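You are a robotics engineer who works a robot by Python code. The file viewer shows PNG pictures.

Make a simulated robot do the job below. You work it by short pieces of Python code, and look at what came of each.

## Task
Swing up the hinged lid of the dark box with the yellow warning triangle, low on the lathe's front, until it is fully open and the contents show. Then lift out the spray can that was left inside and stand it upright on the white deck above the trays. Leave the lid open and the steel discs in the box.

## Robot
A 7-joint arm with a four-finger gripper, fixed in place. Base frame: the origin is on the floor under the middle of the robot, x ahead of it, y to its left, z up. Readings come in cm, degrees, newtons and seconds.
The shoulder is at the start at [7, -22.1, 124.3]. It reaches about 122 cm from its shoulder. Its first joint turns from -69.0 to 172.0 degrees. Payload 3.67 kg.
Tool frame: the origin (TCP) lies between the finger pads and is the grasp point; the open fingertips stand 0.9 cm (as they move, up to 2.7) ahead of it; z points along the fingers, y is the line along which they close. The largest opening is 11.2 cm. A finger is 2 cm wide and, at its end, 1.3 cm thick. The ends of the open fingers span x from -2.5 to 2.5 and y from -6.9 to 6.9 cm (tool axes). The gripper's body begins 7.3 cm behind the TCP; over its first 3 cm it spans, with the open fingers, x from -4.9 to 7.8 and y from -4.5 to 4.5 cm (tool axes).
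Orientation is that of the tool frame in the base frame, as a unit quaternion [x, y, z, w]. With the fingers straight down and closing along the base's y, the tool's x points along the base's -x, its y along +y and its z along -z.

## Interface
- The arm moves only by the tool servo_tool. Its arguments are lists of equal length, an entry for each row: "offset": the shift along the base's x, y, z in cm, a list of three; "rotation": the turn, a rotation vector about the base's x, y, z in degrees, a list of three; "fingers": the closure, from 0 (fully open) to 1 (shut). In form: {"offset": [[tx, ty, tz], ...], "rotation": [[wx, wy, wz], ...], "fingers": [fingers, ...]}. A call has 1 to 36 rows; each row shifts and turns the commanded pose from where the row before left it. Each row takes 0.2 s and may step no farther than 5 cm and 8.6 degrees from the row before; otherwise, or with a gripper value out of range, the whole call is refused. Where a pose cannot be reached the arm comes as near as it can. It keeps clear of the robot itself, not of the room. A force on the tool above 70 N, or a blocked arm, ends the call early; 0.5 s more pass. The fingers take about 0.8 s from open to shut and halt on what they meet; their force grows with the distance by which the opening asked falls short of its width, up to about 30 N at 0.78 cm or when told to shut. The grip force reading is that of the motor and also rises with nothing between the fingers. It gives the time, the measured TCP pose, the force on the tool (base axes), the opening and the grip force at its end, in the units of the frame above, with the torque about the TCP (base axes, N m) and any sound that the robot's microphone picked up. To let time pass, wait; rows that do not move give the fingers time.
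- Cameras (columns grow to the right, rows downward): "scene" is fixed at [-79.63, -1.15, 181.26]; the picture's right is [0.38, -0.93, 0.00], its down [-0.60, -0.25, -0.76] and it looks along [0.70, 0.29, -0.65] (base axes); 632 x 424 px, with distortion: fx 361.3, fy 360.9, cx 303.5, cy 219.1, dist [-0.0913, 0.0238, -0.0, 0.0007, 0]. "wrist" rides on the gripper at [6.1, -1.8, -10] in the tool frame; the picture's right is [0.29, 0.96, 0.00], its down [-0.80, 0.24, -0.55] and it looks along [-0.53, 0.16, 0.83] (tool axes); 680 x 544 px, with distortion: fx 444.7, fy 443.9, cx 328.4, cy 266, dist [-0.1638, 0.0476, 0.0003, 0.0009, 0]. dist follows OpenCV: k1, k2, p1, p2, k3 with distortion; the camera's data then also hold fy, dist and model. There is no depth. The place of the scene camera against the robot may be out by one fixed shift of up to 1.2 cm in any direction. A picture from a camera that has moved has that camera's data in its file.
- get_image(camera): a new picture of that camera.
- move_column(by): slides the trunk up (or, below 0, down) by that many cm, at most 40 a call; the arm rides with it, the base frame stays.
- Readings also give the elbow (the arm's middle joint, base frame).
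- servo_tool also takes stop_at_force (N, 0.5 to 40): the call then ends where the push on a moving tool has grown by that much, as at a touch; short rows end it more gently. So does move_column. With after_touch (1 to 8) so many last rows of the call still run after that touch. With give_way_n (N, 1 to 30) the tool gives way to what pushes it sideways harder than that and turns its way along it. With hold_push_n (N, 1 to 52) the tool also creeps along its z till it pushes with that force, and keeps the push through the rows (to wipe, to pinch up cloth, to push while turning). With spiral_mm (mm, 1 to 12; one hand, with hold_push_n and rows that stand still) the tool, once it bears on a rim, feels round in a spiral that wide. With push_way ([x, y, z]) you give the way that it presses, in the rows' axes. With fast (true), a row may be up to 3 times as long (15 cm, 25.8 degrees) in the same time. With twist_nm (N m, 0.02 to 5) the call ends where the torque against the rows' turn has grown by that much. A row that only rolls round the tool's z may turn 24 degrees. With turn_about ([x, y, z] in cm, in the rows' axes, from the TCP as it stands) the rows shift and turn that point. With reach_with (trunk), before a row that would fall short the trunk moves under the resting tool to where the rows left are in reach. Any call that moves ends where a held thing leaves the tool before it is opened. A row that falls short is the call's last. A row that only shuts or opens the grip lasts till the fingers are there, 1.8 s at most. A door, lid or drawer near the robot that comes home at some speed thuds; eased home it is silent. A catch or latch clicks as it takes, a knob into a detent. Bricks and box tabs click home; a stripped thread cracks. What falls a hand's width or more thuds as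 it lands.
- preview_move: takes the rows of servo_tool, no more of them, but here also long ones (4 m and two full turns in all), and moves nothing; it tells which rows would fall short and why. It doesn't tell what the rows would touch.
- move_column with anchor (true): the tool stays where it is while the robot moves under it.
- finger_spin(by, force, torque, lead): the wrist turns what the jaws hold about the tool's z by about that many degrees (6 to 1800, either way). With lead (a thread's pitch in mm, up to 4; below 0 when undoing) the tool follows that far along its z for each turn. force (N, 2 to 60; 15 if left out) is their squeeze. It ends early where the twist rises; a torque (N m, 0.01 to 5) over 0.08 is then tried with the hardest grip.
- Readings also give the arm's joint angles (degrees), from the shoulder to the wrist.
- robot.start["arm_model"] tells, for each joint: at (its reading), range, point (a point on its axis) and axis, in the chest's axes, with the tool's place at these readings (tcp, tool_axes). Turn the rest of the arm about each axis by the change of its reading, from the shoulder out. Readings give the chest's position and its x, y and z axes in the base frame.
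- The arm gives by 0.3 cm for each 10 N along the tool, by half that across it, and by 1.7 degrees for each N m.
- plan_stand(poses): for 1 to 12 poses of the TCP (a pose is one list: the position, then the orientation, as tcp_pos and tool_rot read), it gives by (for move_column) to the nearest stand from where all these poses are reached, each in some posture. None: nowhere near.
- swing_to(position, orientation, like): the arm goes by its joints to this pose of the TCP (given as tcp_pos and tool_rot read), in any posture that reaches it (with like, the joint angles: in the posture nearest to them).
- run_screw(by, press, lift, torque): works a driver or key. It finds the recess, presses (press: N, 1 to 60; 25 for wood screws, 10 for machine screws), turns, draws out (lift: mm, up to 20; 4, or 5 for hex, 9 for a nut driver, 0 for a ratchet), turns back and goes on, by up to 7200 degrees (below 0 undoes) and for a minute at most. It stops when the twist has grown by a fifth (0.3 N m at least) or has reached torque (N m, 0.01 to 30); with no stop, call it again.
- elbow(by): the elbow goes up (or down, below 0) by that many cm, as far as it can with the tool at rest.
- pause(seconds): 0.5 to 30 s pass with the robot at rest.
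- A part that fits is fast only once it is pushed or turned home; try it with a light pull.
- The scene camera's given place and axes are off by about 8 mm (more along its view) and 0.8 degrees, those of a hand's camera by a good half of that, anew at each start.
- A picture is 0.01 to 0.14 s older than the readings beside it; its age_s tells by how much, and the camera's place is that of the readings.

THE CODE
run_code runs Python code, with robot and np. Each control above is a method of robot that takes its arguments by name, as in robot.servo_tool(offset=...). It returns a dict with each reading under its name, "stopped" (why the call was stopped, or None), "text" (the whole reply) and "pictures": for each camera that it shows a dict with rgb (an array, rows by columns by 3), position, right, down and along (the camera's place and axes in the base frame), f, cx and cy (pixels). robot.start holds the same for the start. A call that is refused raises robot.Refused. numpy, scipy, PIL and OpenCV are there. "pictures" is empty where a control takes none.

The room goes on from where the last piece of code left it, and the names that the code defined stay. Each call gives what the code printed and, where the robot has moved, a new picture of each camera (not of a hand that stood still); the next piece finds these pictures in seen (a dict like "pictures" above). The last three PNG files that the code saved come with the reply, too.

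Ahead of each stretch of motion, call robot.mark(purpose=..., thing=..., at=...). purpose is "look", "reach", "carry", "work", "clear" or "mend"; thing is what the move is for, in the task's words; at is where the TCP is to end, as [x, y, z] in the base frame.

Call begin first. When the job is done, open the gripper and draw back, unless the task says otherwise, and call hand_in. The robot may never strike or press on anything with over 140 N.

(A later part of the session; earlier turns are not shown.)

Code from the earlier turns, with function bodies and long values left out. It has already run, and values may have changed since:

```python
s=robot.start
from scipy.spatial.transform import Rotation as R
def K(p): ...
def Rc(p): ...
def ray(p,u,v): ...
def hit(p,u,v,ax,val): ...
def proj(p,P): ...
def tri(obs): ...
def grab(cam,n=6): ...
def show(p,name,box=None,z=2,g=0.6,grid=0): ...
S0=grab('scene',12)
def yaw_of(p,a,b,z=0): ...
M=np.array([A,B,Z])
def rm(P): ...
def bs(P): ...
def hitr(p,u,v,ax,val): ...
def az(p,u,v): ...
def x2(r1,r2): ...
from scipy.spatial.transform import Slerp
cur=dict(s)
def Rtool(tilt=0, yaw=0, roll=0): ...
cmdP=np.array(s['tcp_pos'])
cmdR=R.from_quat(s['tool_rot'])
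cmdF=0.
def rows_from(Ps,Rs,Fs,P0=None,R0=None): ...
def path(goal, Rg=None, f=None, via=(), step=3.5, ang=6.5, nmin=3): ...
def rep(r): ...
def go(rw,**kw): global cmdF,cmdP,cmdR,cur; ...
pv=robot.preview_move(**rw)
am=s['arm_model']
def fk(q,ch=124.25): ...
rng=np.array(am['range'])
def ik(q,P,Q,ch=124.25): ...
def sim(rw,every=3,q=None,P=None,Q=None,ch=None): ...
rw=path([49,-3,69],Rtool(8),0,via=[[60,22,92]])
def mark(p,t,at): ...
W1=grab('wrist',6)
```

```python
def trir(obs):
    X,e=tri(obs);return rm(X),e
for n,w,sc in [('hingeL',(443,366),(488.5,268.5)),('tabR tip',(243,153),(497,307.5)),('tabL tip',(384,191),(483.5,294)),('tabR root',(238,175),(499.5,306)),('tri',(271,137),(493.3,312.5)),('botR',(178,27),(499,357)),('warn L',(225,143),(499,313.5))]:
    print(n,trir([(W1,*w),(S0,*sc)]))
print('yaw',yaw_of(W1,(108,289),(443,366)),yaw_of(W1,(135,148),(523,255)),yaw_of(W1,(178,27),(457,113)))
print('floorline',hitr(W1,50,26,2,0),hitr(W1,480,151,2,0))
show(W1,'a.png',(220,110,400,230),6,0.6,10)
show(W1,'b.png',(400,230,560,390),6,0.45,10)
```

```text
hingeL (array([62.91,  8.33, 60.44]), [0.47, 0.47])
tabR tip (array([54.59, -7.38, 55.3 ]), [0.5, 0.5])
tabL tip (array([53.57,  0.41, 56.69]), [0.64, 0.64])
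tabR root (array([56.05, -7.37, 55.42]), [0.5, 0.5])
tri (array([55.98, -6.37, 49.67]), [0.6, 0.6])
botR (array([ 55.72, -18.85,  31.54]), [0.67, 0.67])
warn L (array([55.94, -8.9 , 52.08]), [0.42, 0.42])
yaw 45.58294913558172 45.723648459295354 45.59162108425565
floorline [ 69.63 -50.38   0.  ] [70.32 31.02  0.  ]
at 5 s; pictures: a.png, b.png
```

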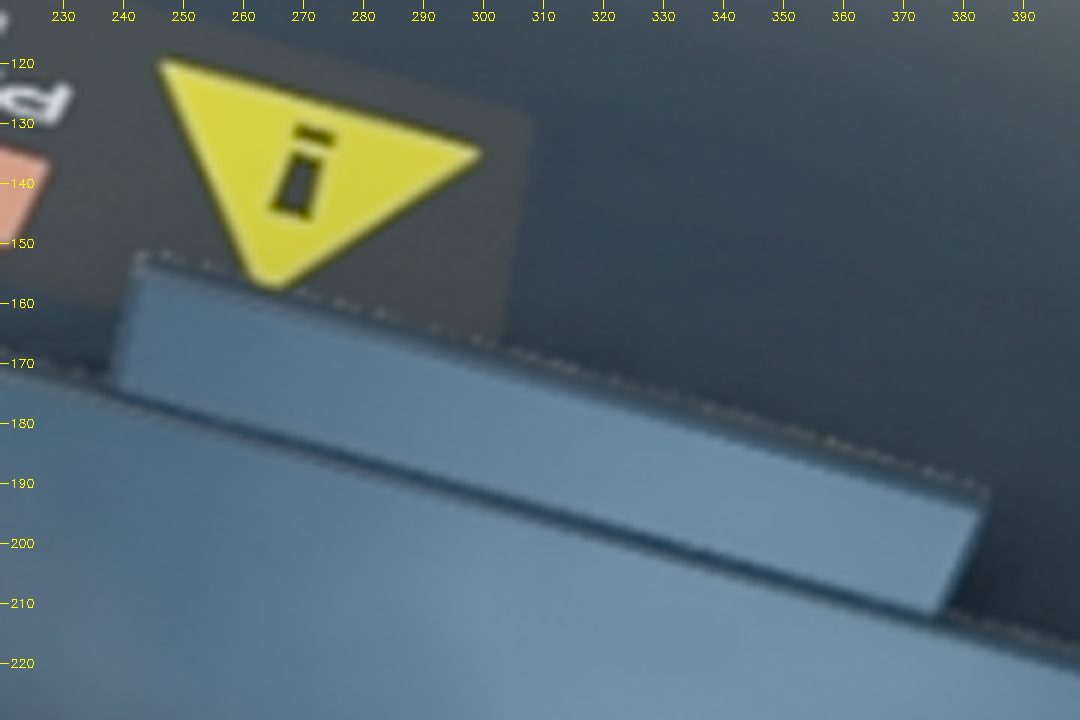

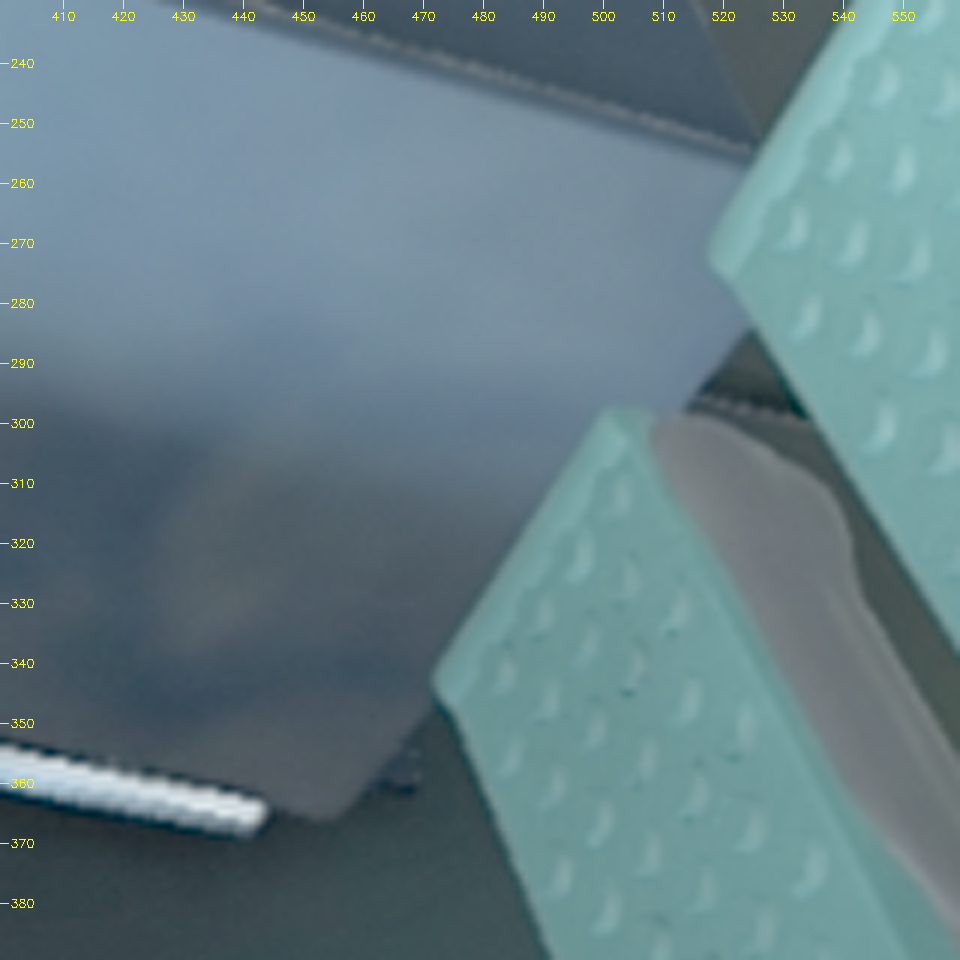

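```python
rw=path([46.5,-3.3,58.5],Rtool(45,-0.3),0)
print(robot.preview_move(**rw)['text']);sim(rw)
mark('reach','hinged lid of the dark box',[46.5,-3.3,58.5])
r=go(rw)
W2=grab('wrist',6)
show(W2,'a.png',None,2,0.55,50)
```

```text
every row is in reach
1 [49. -3. 68.] q [101.  24.  -5. 138.   4.  48.  17.] elb [ 69.   6. 130.] wr [45. -3. 90.] 0.0
4 [48. -3. 64.] q [ 88.  19.   1. 135.  11.  72.  19.] elb [ 68.  10. 119.] wr [38. -3. 84.] 0.0
7 [47. -3. 59.] q [ 75.  15.   6. 128.  20.  91.  21.] elb [ 64.  13. 108.] wr [32. -3. 76.] 0.0
8 [46. -3. 58.] q [ 73.  14.   7. 126.  22.  94.  21.] elb [ 63.  13. 106.] wr [31. -3. 74.] 0.0
stopped None | tcp room [46.35 -3.46 58.47] z [ 0.71  0.   -0.71] x [-0.71  0.01 -0.71] | F room [-0.08 -0.64  0.7 ] T [ 0.01 -0.03  0.01] | w 11.18 0.0 | elbow [ 63.02  12.59 105.9 ] [72.8, 14.2, 6.6, 126.2, 21.5, 94.6, 21.5] chest 124.25
    joints allow a turn about the tool's z of: [220.0, -100.0]
at 7 s; pictures: scene, wrist, a.png
```

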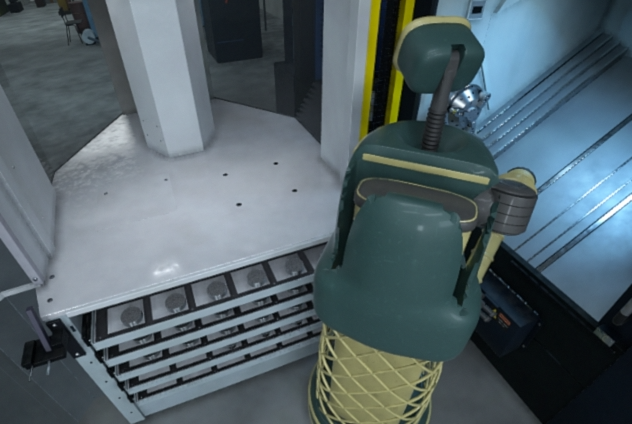

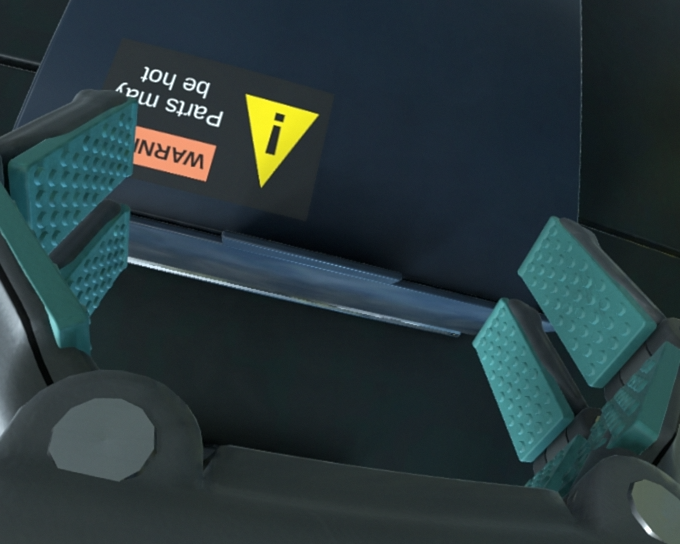

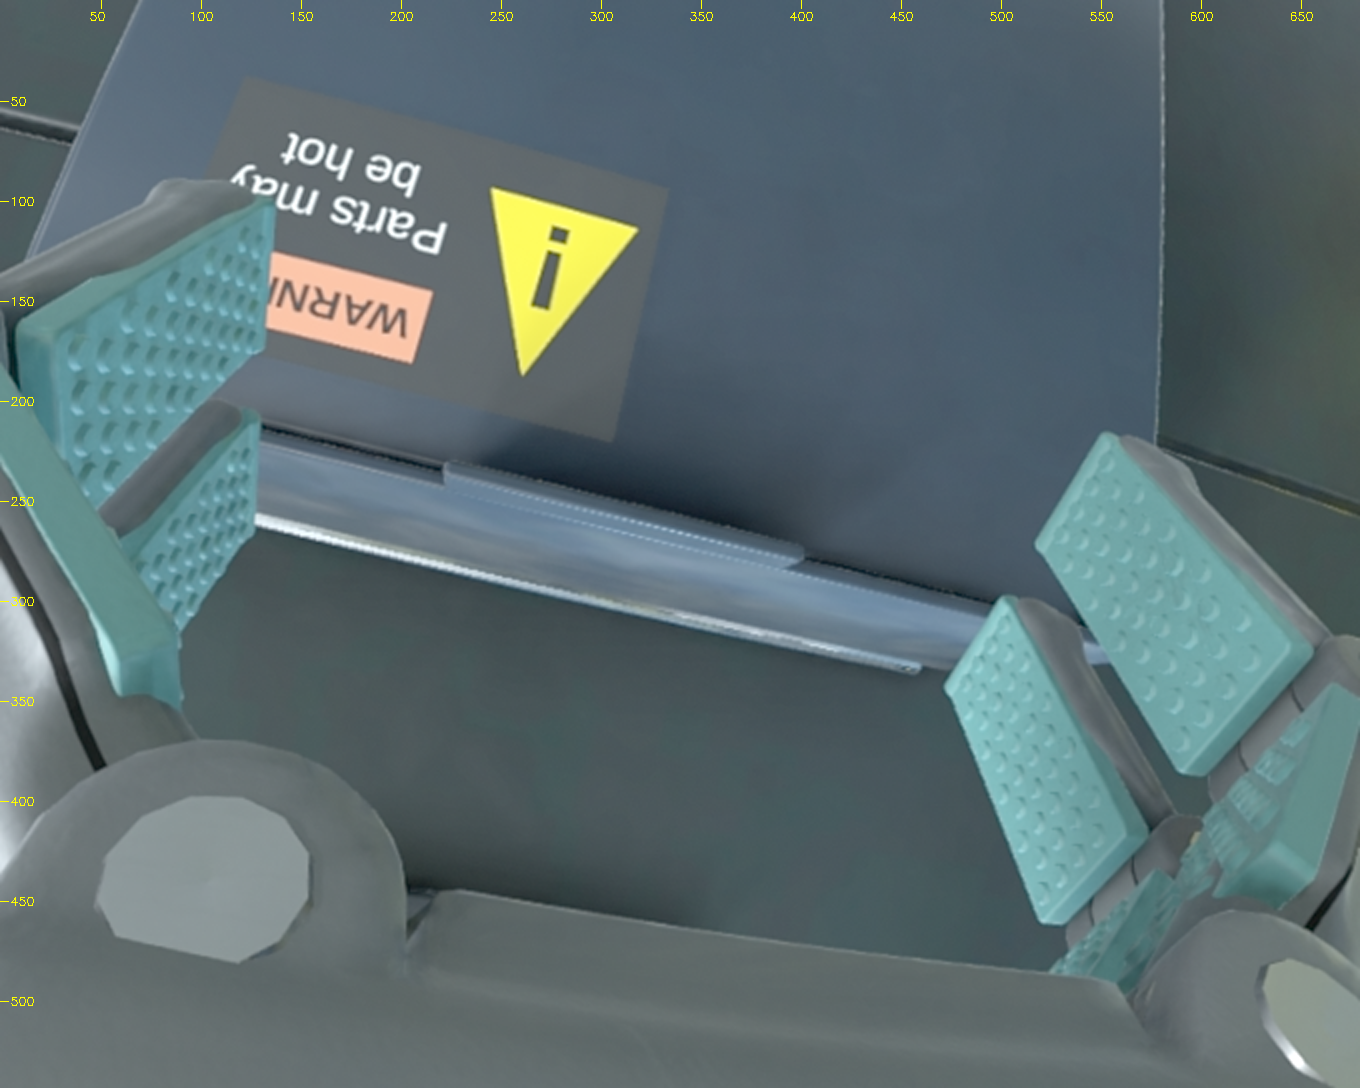

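```python
for n,w,w2 in [('hingeL',(443,366),(460,334)),('tabR tip low',(242.5,151.5),(222,230.5)),('tabR tip top',(242.5,155),(221.5,236)),('tabL tip low',(384.5,191),(401.5,273)),('tabL tip top',(383,194.5),(400.5,279)),('tri1',(246,119.5),(244.5,93)),('tri2',(300,135),(318.5,114)),('warn1',(227.7,136.3),(215.5,145)),('warn2',(222,150.5),(205.5,180.5)),('lab',(308,128.5),(333,93.5))]:
    print(n,trir([(W1,*w),(W2,*w2)]))
print('lid front top edge',x2(az(W1,450,240.5),az(W2,180,232.5)))
print('wall seam',x2(az(W1,525,298),az(W2,600,231)), x2(az(W2,600,231),az(S0,537,341)))
print('box sides',hitr(W2,580,20,0,56.5),hitr(W2,578,200,0,56.5),hitr(W2,68,2,0,56.5),hitr(W2,18,118,0,56.5))
print('bottom',hitr(W1,178,27,0,56.5),hitr(W1,457,113,0,56.5))
show(W2,'a.png',(170,200,330,310),7,0.55,10)
show(W2,'b.png',(340,240,500,350),7,0.55,10)
```

```text
hingeL (array([66.46, 11.05, 57.02]), [0.04, 0.04])
tabR tip low (array([53.22, -7.01, 56.74]), [0.0, 0.0])
tabR tip top (array([53.3 , -6.96, 56.95]), [0.01, 0.01])
tabL tip low (array([53.29,  1.  , 56.65]), [0.02, 0.02])
tabL tip top (array([53.37,  0.97, 56.9 ]), [0.03, 0.03])
tri1 (array([54.88, -7.94, 49.24]), [0.0, 0.0])
tri2 (array([54.92, -4.11, 49.25]), [0.01, 0.01])
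warn1 (array([54.85, -8.53, 52.37]), [0.0, 0.0])
warn2 (array([54.91, -8.49, 54.2 ]), [0.02, 0.02])
lab (array([54.91, -3.64, 47.85]), [0.01, 0.01])
lid front top edge [55.17 56.83]
wall seam [67.72 44.34] [67.72 44.34]
box sides [56.5  12.7  34.06] [56.5  12.82 48.53] [ 56.5  -19.15  45.33] [ 56.5  -19.01  52.75]
bottom [ 56.5  -19.67  27.06] [56.5  13.27 27.85]
at 7 s; pictures: a.png, b.png
```

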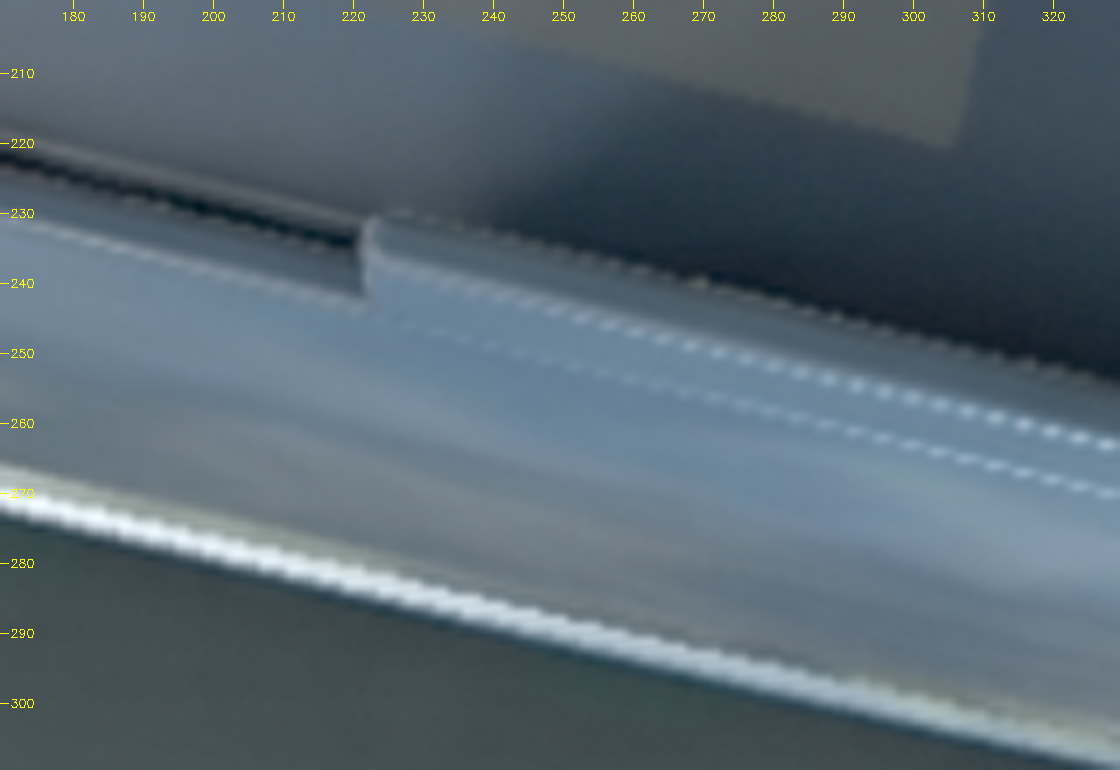

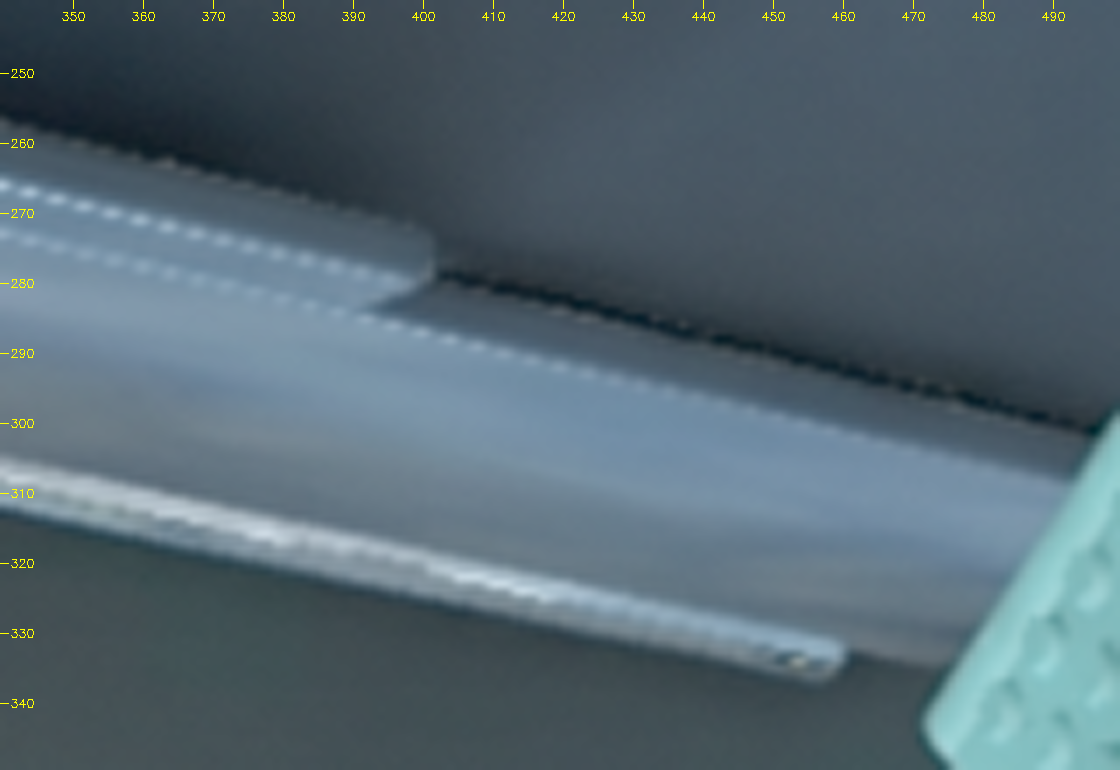

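```python
from scipy.optimize import least_squares
Qm=R.from_quat(cur['tool_rot']).as_matrix();Pm=np.array(cur['tcp_pos'])
WT=dict(W2);WT['position']=Qm.T@(W2['position']-Pm)
for k in('right','down','along'):WT[k]=Qm.T@W2[k]
print(WT['position'])
fp=np.array([[x,y,0.9] for y in(5.59,-5.59) for x in(2.5,.5,-.5,-2.5)])
ob=np.array([(553,216),(517,272),(502,297),(471.5,342),(136,97),(131.5,173),(128.5,205),(126,265)])
print(np.c_[proj(WT,fp),ob])
def f(x):
    p=dict(WT);p['position']=WT['position']+x[:3];Rr=R.from_rotvec(x[3:],degrees=True)
    for k in('right','down','along'):p[k]=Rr.apply(WT[k])
    return np.r_[(proj(p,fp)-ob).ravel()/2,x[:3]/0.3,x[3:]/0.3]
so=least_squares(f,np.zeros(6));print(so.x,so.fun)
for tl in (55,60,65,70):
    rw=path([50.5,-3,54],Rtool(tl,-0.3),1,via=[[46.5,-3,54]])
    print(tl,robot.preview_move(**rw)['text']);sim(rw,99)
```

```text
[ 6.16 -1.82 -9.97]
[[541.6  219.4  553.   216.  ]
 [508.25 274.73 517.   272.  ]
 [492.87 299.58 502.   297.  ]
 [464.67 344.11 471.5  342.  ]
 [140.24 104.13 136.    97.  ]
 [133.92 176.43 131.5  173.  ]
 [131.66 208.56 128.5  205.  ]
 [128.47 265.52 126.   265.  ]]
[-0.26 -0.02  0.32 -0.12 -0.09  0.23] [-0.57 -0.47  0.08  0.13 -0.41  0.45  0.21  0.86  0.53 -0.14 -0.25 -0.47  0.21  0.22  0.06 -0.3  -0.88 -0.08  1.06 -0.39 -0.32  0.76]
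55 every row is in reach
1 [47. -3. 56.] q [ 70.  13.   7. 122.  23.  96.  21.] elb [ 62.  13. 104.] wr [30. -3. 71.] 0.0
3 [51. -3. 54.] q [ 68.  13.   7. 116.  25.  98.  21.] elb [ 61.  12. 102.] wr [32. -3. 67.] 0.0
60 every row is in reach
1 [47. -3. 56.] q [ 70.  13.   8. 122.  24.  97.  21.] elb [ 62.  13. 103.] wr [30. -3. 71.] 0.0
3 [51. -3. 54.] q [ 66.  13.   7. 114.  27. 103.  21.] elb [ 60.  12. 100.] wr [31. -3. 65.] 0.0
65 every row is in reach
1 [47. -3. 57.] q [ 70.  13.   7. 123.  24.  98.  22.] elb [ 62.  13. 104.] wr [30. -3. 71.] 0.0
4 [51. -3. 54.] q [ 64.  12.   8. 112.  30. 107.  21.] elb [59. 12. 99.] wr [30. -3. 63.] 0.0
70 every row is in reach
1 [47. -3. 57.] q [ 70.  13.   7. 124.  24.  98.  22.] elb [ 62.  13. 104.] wr [30. -3. 72.] 0.0
5 [51. -3. 54.] q [ 62.  11.   8. 109.  32. 112.  22.] elb [58. 12. 97.] wr [30. -3. 62.] 0.0
at 7 s; pictures: scene, wrist
```

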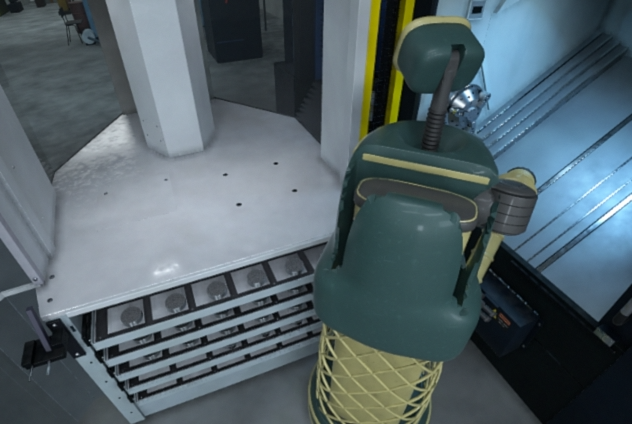

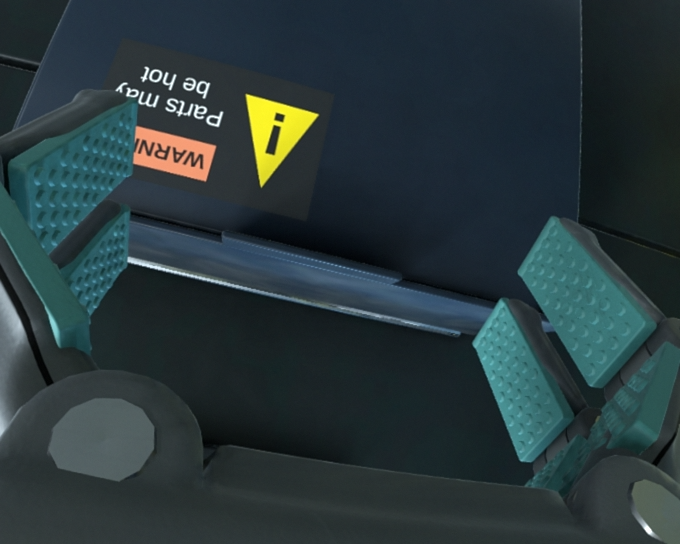

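```python
CAL=so.x.copy()
rw=path([50.6,-3,53.6],Rtool(65,-0.3),0.75,via=[[46.5,-3,53.4]],step=2.0,ang=4,nmin=7)
mark('reach','tab of the hinged lid',[50.6,-3,53.6])
r=go(rw)
W3=grab('wrist',6)
show(W3,'a.png',None,2,0.55,50)
```

```text
stopped None | tcp room [50.47 -2.92 53.55] z [ 0.91 -0.01 -0.42] x [-0.42  0.   -0.91] | F room [-0.21  0.36  0.8 ] T [-0.01 -0.02  0.  ] | w 2.75 0.1 | elbow [58.94 12.28 98.38] [63.6, 11.8, 8.0, 111.0, 29.6, 106.9, 21.2] chest 124.25
    joints allow a turn about the tool's z of: [220.0, -130.0]
at 9 s; pictures: scene, wrist, a.png
```

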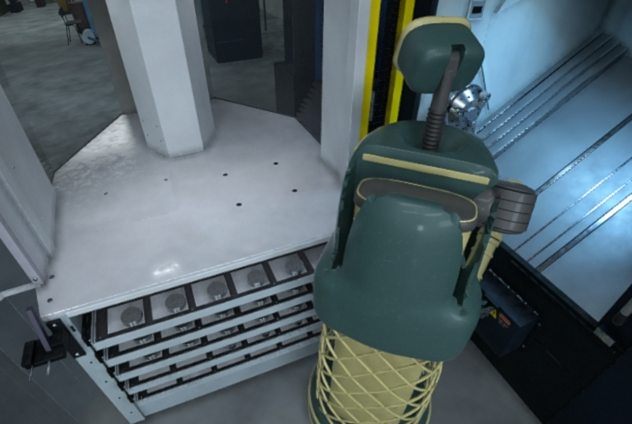

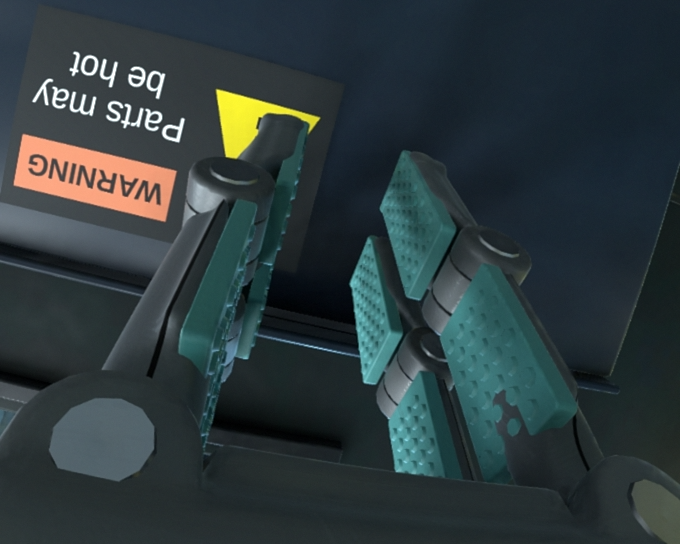

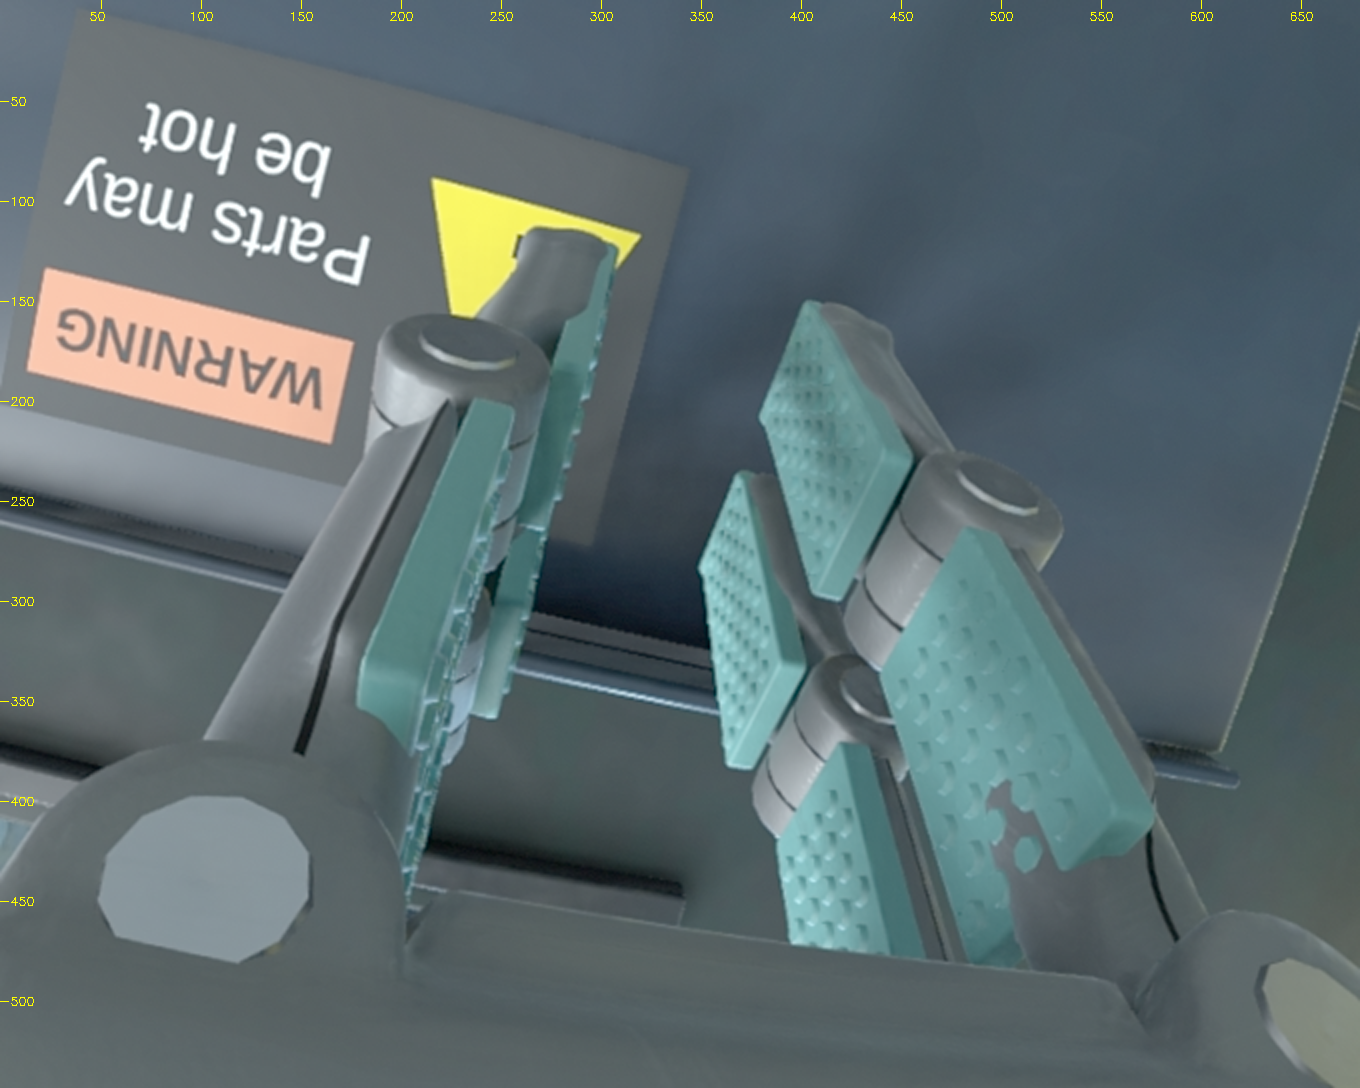

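```python
def cal(p,x=None):
    x=CAL if x is None else x
    Qt=Rc(p)@Rc(WT).T
    q=dict(p);q['position']=p['position']+Qt@x[:3];Rr=Qt@R.from_rotvec(x[3:],degrees=True).as_matrix()@Qt.T
    for k in('right','down','along'):q[k]=Rr@p[k]
    return q
WTc=cal(WT)
for uv in [(403,149),(379,208),(369,235),(348.5,283)]:
    print(hit(WTc,*uv,1,1.375),hit(WT,*uv,1,1.375))
for uv,x in zip([(403,149),(379,208),(369,235),(348.5,283)],(2.5,.5,-.5,-2.5)): print(hit(WTc,*uv,0,x))
c1,c2,c3=cal(W1),cal(W2),cal(W3)
for n,w,w2,w3 in [('tri1',(246,119.5),(244.5,93),(215,88.5)),('tri2',(300,135),(318.5,114),(320,117.5)),('warn1',(227.7,136.3),(215.5,145),(176,170.5)),('warn2',(222,150.5),(205.5,180.5),(165,221))]:
    print(n,trir([(c1,*w),(c2,*w2),(c3,*w3)]),trir([(W1,*w),(W2,*w2),(W3,*w3)]))
print('hinge',trir([(c1,443,366),(c2,460,334)]),'tab',trir([(c1,242.5,151.5),(c2,222,230.5)]))
print('tab tip top',x2(az(c1,300,170),az(c3,300,345)))
for a in (66,67,68):print('rail',hitr(c3,340,447,0,a),hitr(c3,340,441,0,a))
```

```text
[2.51 1.38 2.59] [2.82 1.37 2.24]
[0.5  1.38 2.69] [0.83 1.37 2.3 ]
[-0.46  1.38  2.61] [-0.11  1.37  2.21]
[-2.56  1.38  2.8 ] [-2.18  1.38  2.37]
[2.5  1.39 2.63]
[0.5  1.37 2.68]
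[-0.5   1.39  2.69]
[-2.5   1.35  2.7 ]
tri1 (array([55.02, -7.85, 49.42]), [0.04, 0.05, 0.1]) (array([54.88, -7.89, 49.25]), [0.05, 0.05, 0.1])
tri2 (array([55.08, -4.1 , 49.42]), [0.01, 0.04, 0.05]) (array([54.93, -4.08, 49.24]), [0.02, 0.04, 0.06])
warn1 (array([55.01, -8.45, 52.46]), [0.04, 0.05, 0.09]) (array([54.88, -8.49, 52.35]), [0.04, 0.04, 0.09])
warn2 (array([55.07, -8.43, 54.26]), [0.01, 0.07, 0.07]) (array([54.94, -8.46, 54.18]), [0.01, 0.06, 0.07])
hinge (array([66.45, 10.74, 57.15]), [0.02, 0.02]) tab (array([53.37, -7.  , 56.79]), [0.01, 0.01])
tab tip top [53.45 56.99]
rail [66.    3.36 67.72] [66.    3.24 67.27]
rail [67.    3.67 68.3 ] [67.    3.54 67.83]
rail [68.    3.98 68.88] [68.    3.85 68.4 ]
at 9 s; pictures: none, as the robot has not moved
```

```python
H=np.array([66.5,57.15])
def arcpose(th,rad,tl):
    c=H+rad*np.array([-np.cos(np.radians(th)),np.sin(np.radians(th))]);t=np.radians(tl)
    p=c-2.65*np.array([np.sin(t),-np.cos(t)])-2.5*np.array([np.cos(t),np.sin(t)])
    return bs([p[0],-3,p[1]]),Rtool(tl,-0.3)
ths=np.arange(-8,81,4.)
ps=[arcpose(t,np.interp(t,[-8,0,8,40,80],[12.15,11.9,11.85,11.0,10.6]),np.interp(t,[25,80],[65,56])) for t in ths]
rw=rows_from([p for p,q in ps],[q for p,q in ps],[0.75]*len(ps))
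print(robot.preview_move(**rw)['text'])
mark('work','hinged lid of the dark box',rm(ps[-1][0]))
r=go(rw,stop_at_force=18)
W4=grab('wrist',6);S4=grab('scene',6)
show(W4,'a.png',None,2,0.55,50);show(S4,'b.png',(455,235,565,365),7,0.5,10)
```

```text
every row is in reach
stopped None | tcp room [60.64 -3.17 66.93] z [ 0.83 -0.01 -0.56] x [-0.56  0.01 -0.83] | F room [-4.81 -0.2   1.  ] T [ 0.01 -0.06 -0.07] | w 2.75 0.1 | elbow [ 62.03  19.33 117.1 ] [86.0, 7.3, -8.1, 127.8, 24.9, 88.3, 29.8] chest 124.22
    joints allow a turn about the tool's z of: [210.0, -80.0]
at 17 s; pictures: scene, wrist, a.png, b.png
```

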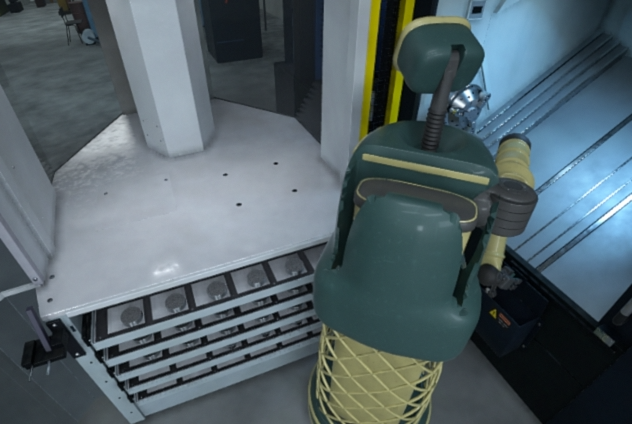

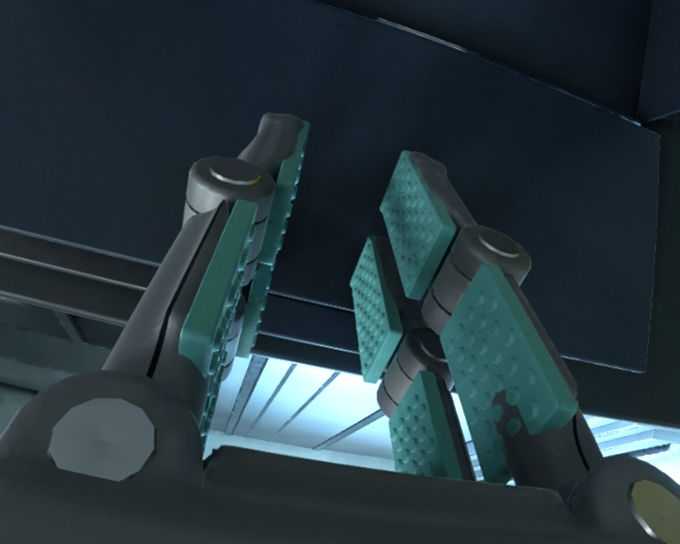

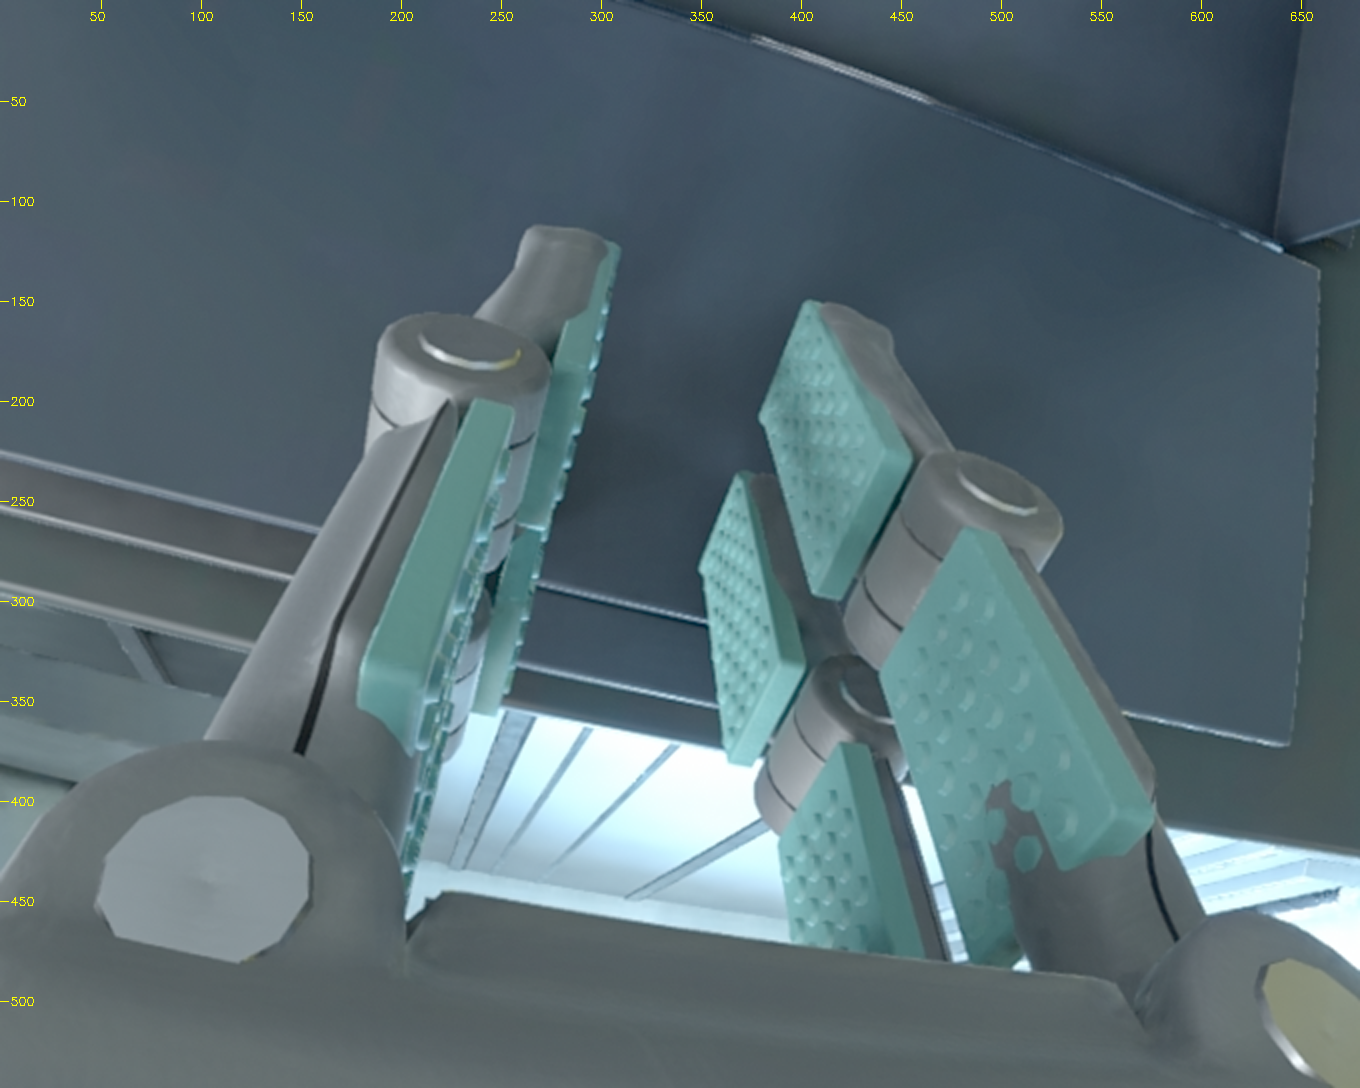

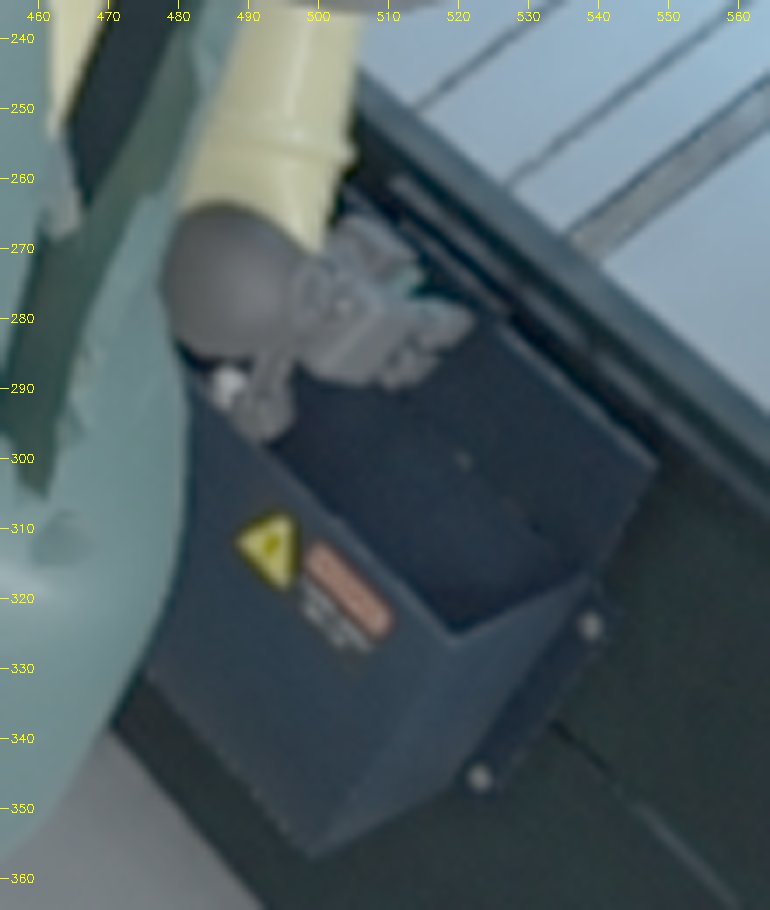

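```python
ths=np.arange(81.5,99,1.25)
ps=[arcpose(t,10.6,56) for t in ths]
rw=rows_from([p for p,q in ps],[q for p,q in ps],[0.75]*len(ps))
mark('work','hinged lid of the dark box',rm(arcpose(94,10.6,56)[0]))
r=go(rw,stop_at_force=7)
W5=grab('wrist',6)
show(W5,'a.png',None,2,0.55,50)
print([hitr(S4,487,289,0,a) for a in (58,61,64)])
```

```text
stopped stopped in row 7: the force on the tool changed by as much as was asked; the commanded pose now lies on the row's line, as far along as the tool got | tcp room [61.95 -3.08 67.08] z [ 0.83 -0.01 -0.56] x [-0.56  0.01 -0.83] | F room [-2.7  -0.52 -0.5 ] T [ 0.    0.03 -0.06] | w 2.75 0.2 | elbow [ 62.42  18.9  117.86] [87.0, 7.7, -9.0, 127.4, 23.8, 86.7, 29.5] chest 124.22
    joints allow a turn about the tool's z of: [210.0, -80.0]
    stopped in row 7: the force on the tool changed by as much as was asked; the commanded pose now lies on the row's line, as far along as the tool got
[array([58.  ,  1.59, 56.  ]), array([61.  ,  3.1 , 52.71]), array([64.  ,  4.61, 49.43])]
at 19 s; pictures: scene, wrist, a.png
```

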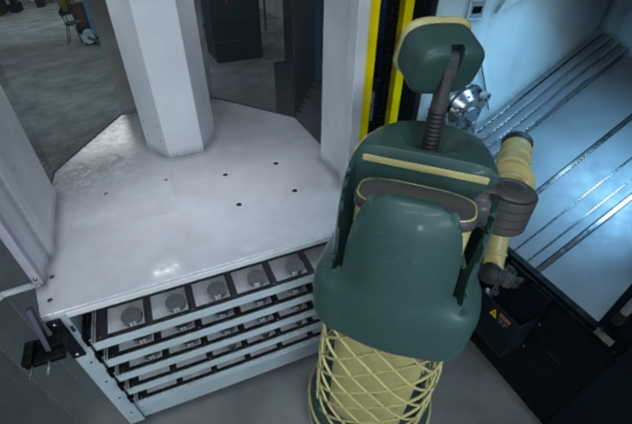

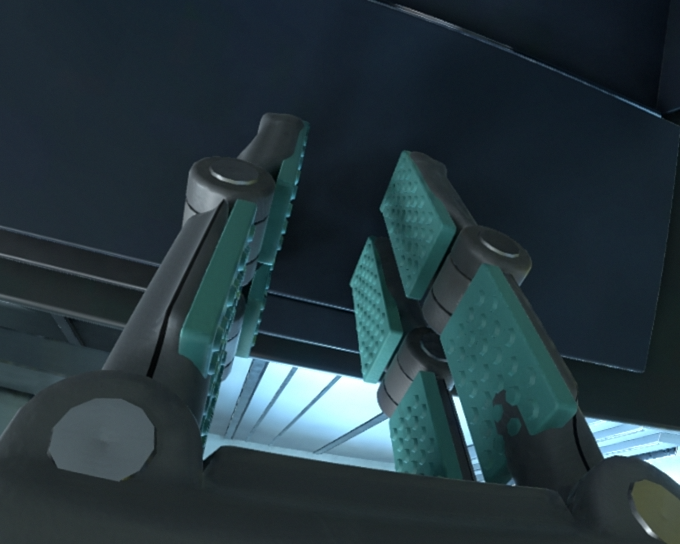

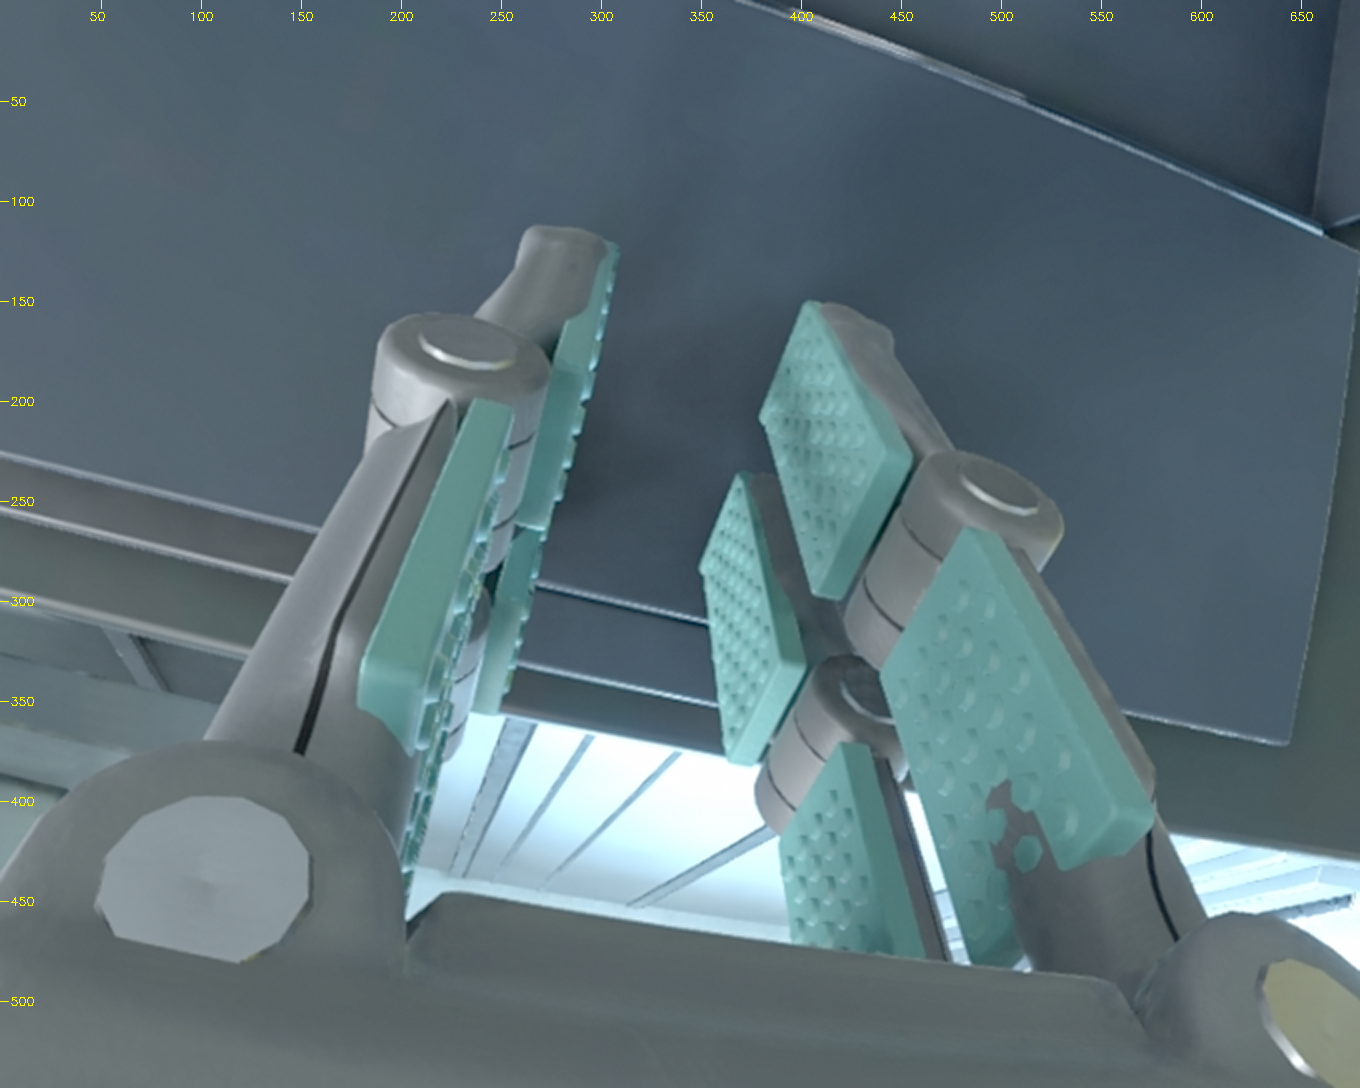

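```python
c4,c5=cal(W4),cal(W5)
print('closed lid corner',hitr(c3,618,391,0,55.1))
for c,p0,p1 in [(c4,(659,133),(645,372)),(c5,(681,126),(644.5,371.5))]:
    for b in (11.6,11.8,12.0):
        a0=hitr(c,*p0,1,b);a1=hitr(c,*p1,1,b);d=a1-a0
        print(b,a0,a1,np.degrees(np.arctan2(d[2],-d[0])),np.linalg.norm(d))
print('rail end',trir([(c3,340,455),(S0,511,261)]))
for a in (65.5,66,66.5,67,67.7):
    print(a,'rail low front',hitr(c3,300,445,0,a),hitr(c3,300,451,0,a),hitr(c3,300,435,0,a),'rail top',hitr(c5,80,272,0,a),'sill',hitr(c5,80,310,0,a))
print(x2(az(c4,80,272),az(c5,80,272.5)))
show(W3,'a.png',(190,390,370,480),6,0.5,10);show(W5,'b.png',(0,210,180,350),6,0.5,10)
S5=grab('scene',10);show(S5,'c.png',(475,245,575,345),9,0.5,10)
```

```text
closed lid corner [55.1  11.95 56.76]
11.6 [66.15 11.6  57.12] [64.42 11.6  68.31] 81.18775517824899 11.323942183809585
11.8 [66.35 11.8  57.  ] [64.6  11.8  68.32] 81.18775517824898 11.460453023843401
12.0 [66.55 12.   56.87] [64.78 12.   68.33] 81.18775517824898 11.596963863877226
11.6 [66.06 11.6  57.28] [65.63 11.6  68.45] 87.79756287555897 11.175032538518156
11.8 [66.25 11.8  57.16] [65.81 11.8  68.46] 87.79756287555897 11.310093905374885
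12.0 [66.43 12.   57.03] [65.99 12.   68.47] 87.79756287555897 11.445155272231611
rail end (array([67.32,  3.29, 68.93]), [0.63, 0.63])
65.5 rail low front [65.5   0.55 67.8 ] [65.5   0.67 68.24] [65.5   0.37 67.07] rail top [ 65.5  -10.62  69.4 ] sill [ 65.5  -10.35  70.61]
66 rail low front [66.    0.66 68.1 ] [66.    0.77 68.55] [66.    0.47 67.36] rail top [ 66.   -10.81  69.46] sill [ 66.   -10.53  70.71]
66.5 rail low front [66.5   0.76 68.39] [66.5   0.88 68.85] [66.5   0.57 67.64] rail top [ 66.5  -11.01  69.51] sill [ 66.5  -10.71  70.81]
67 rail low front [67.    0.87 68.69] [67.    0.98 69.16] [67.    0.67 67.92] rail top [ 67.   -11.2   69.57] sill [ 67.   -10.89  70.91]
67.7 rail low front [67.7   1.01 69.11] [67.7   1.13 69.59] [67.7   0.81 68.32] rail top [ 67.7  -11.47  69.65] sill [ 67.7  -11.15  71.05]
[68.24 69.74]
at 19 s; pictures: a.png, b.png, c.png
```

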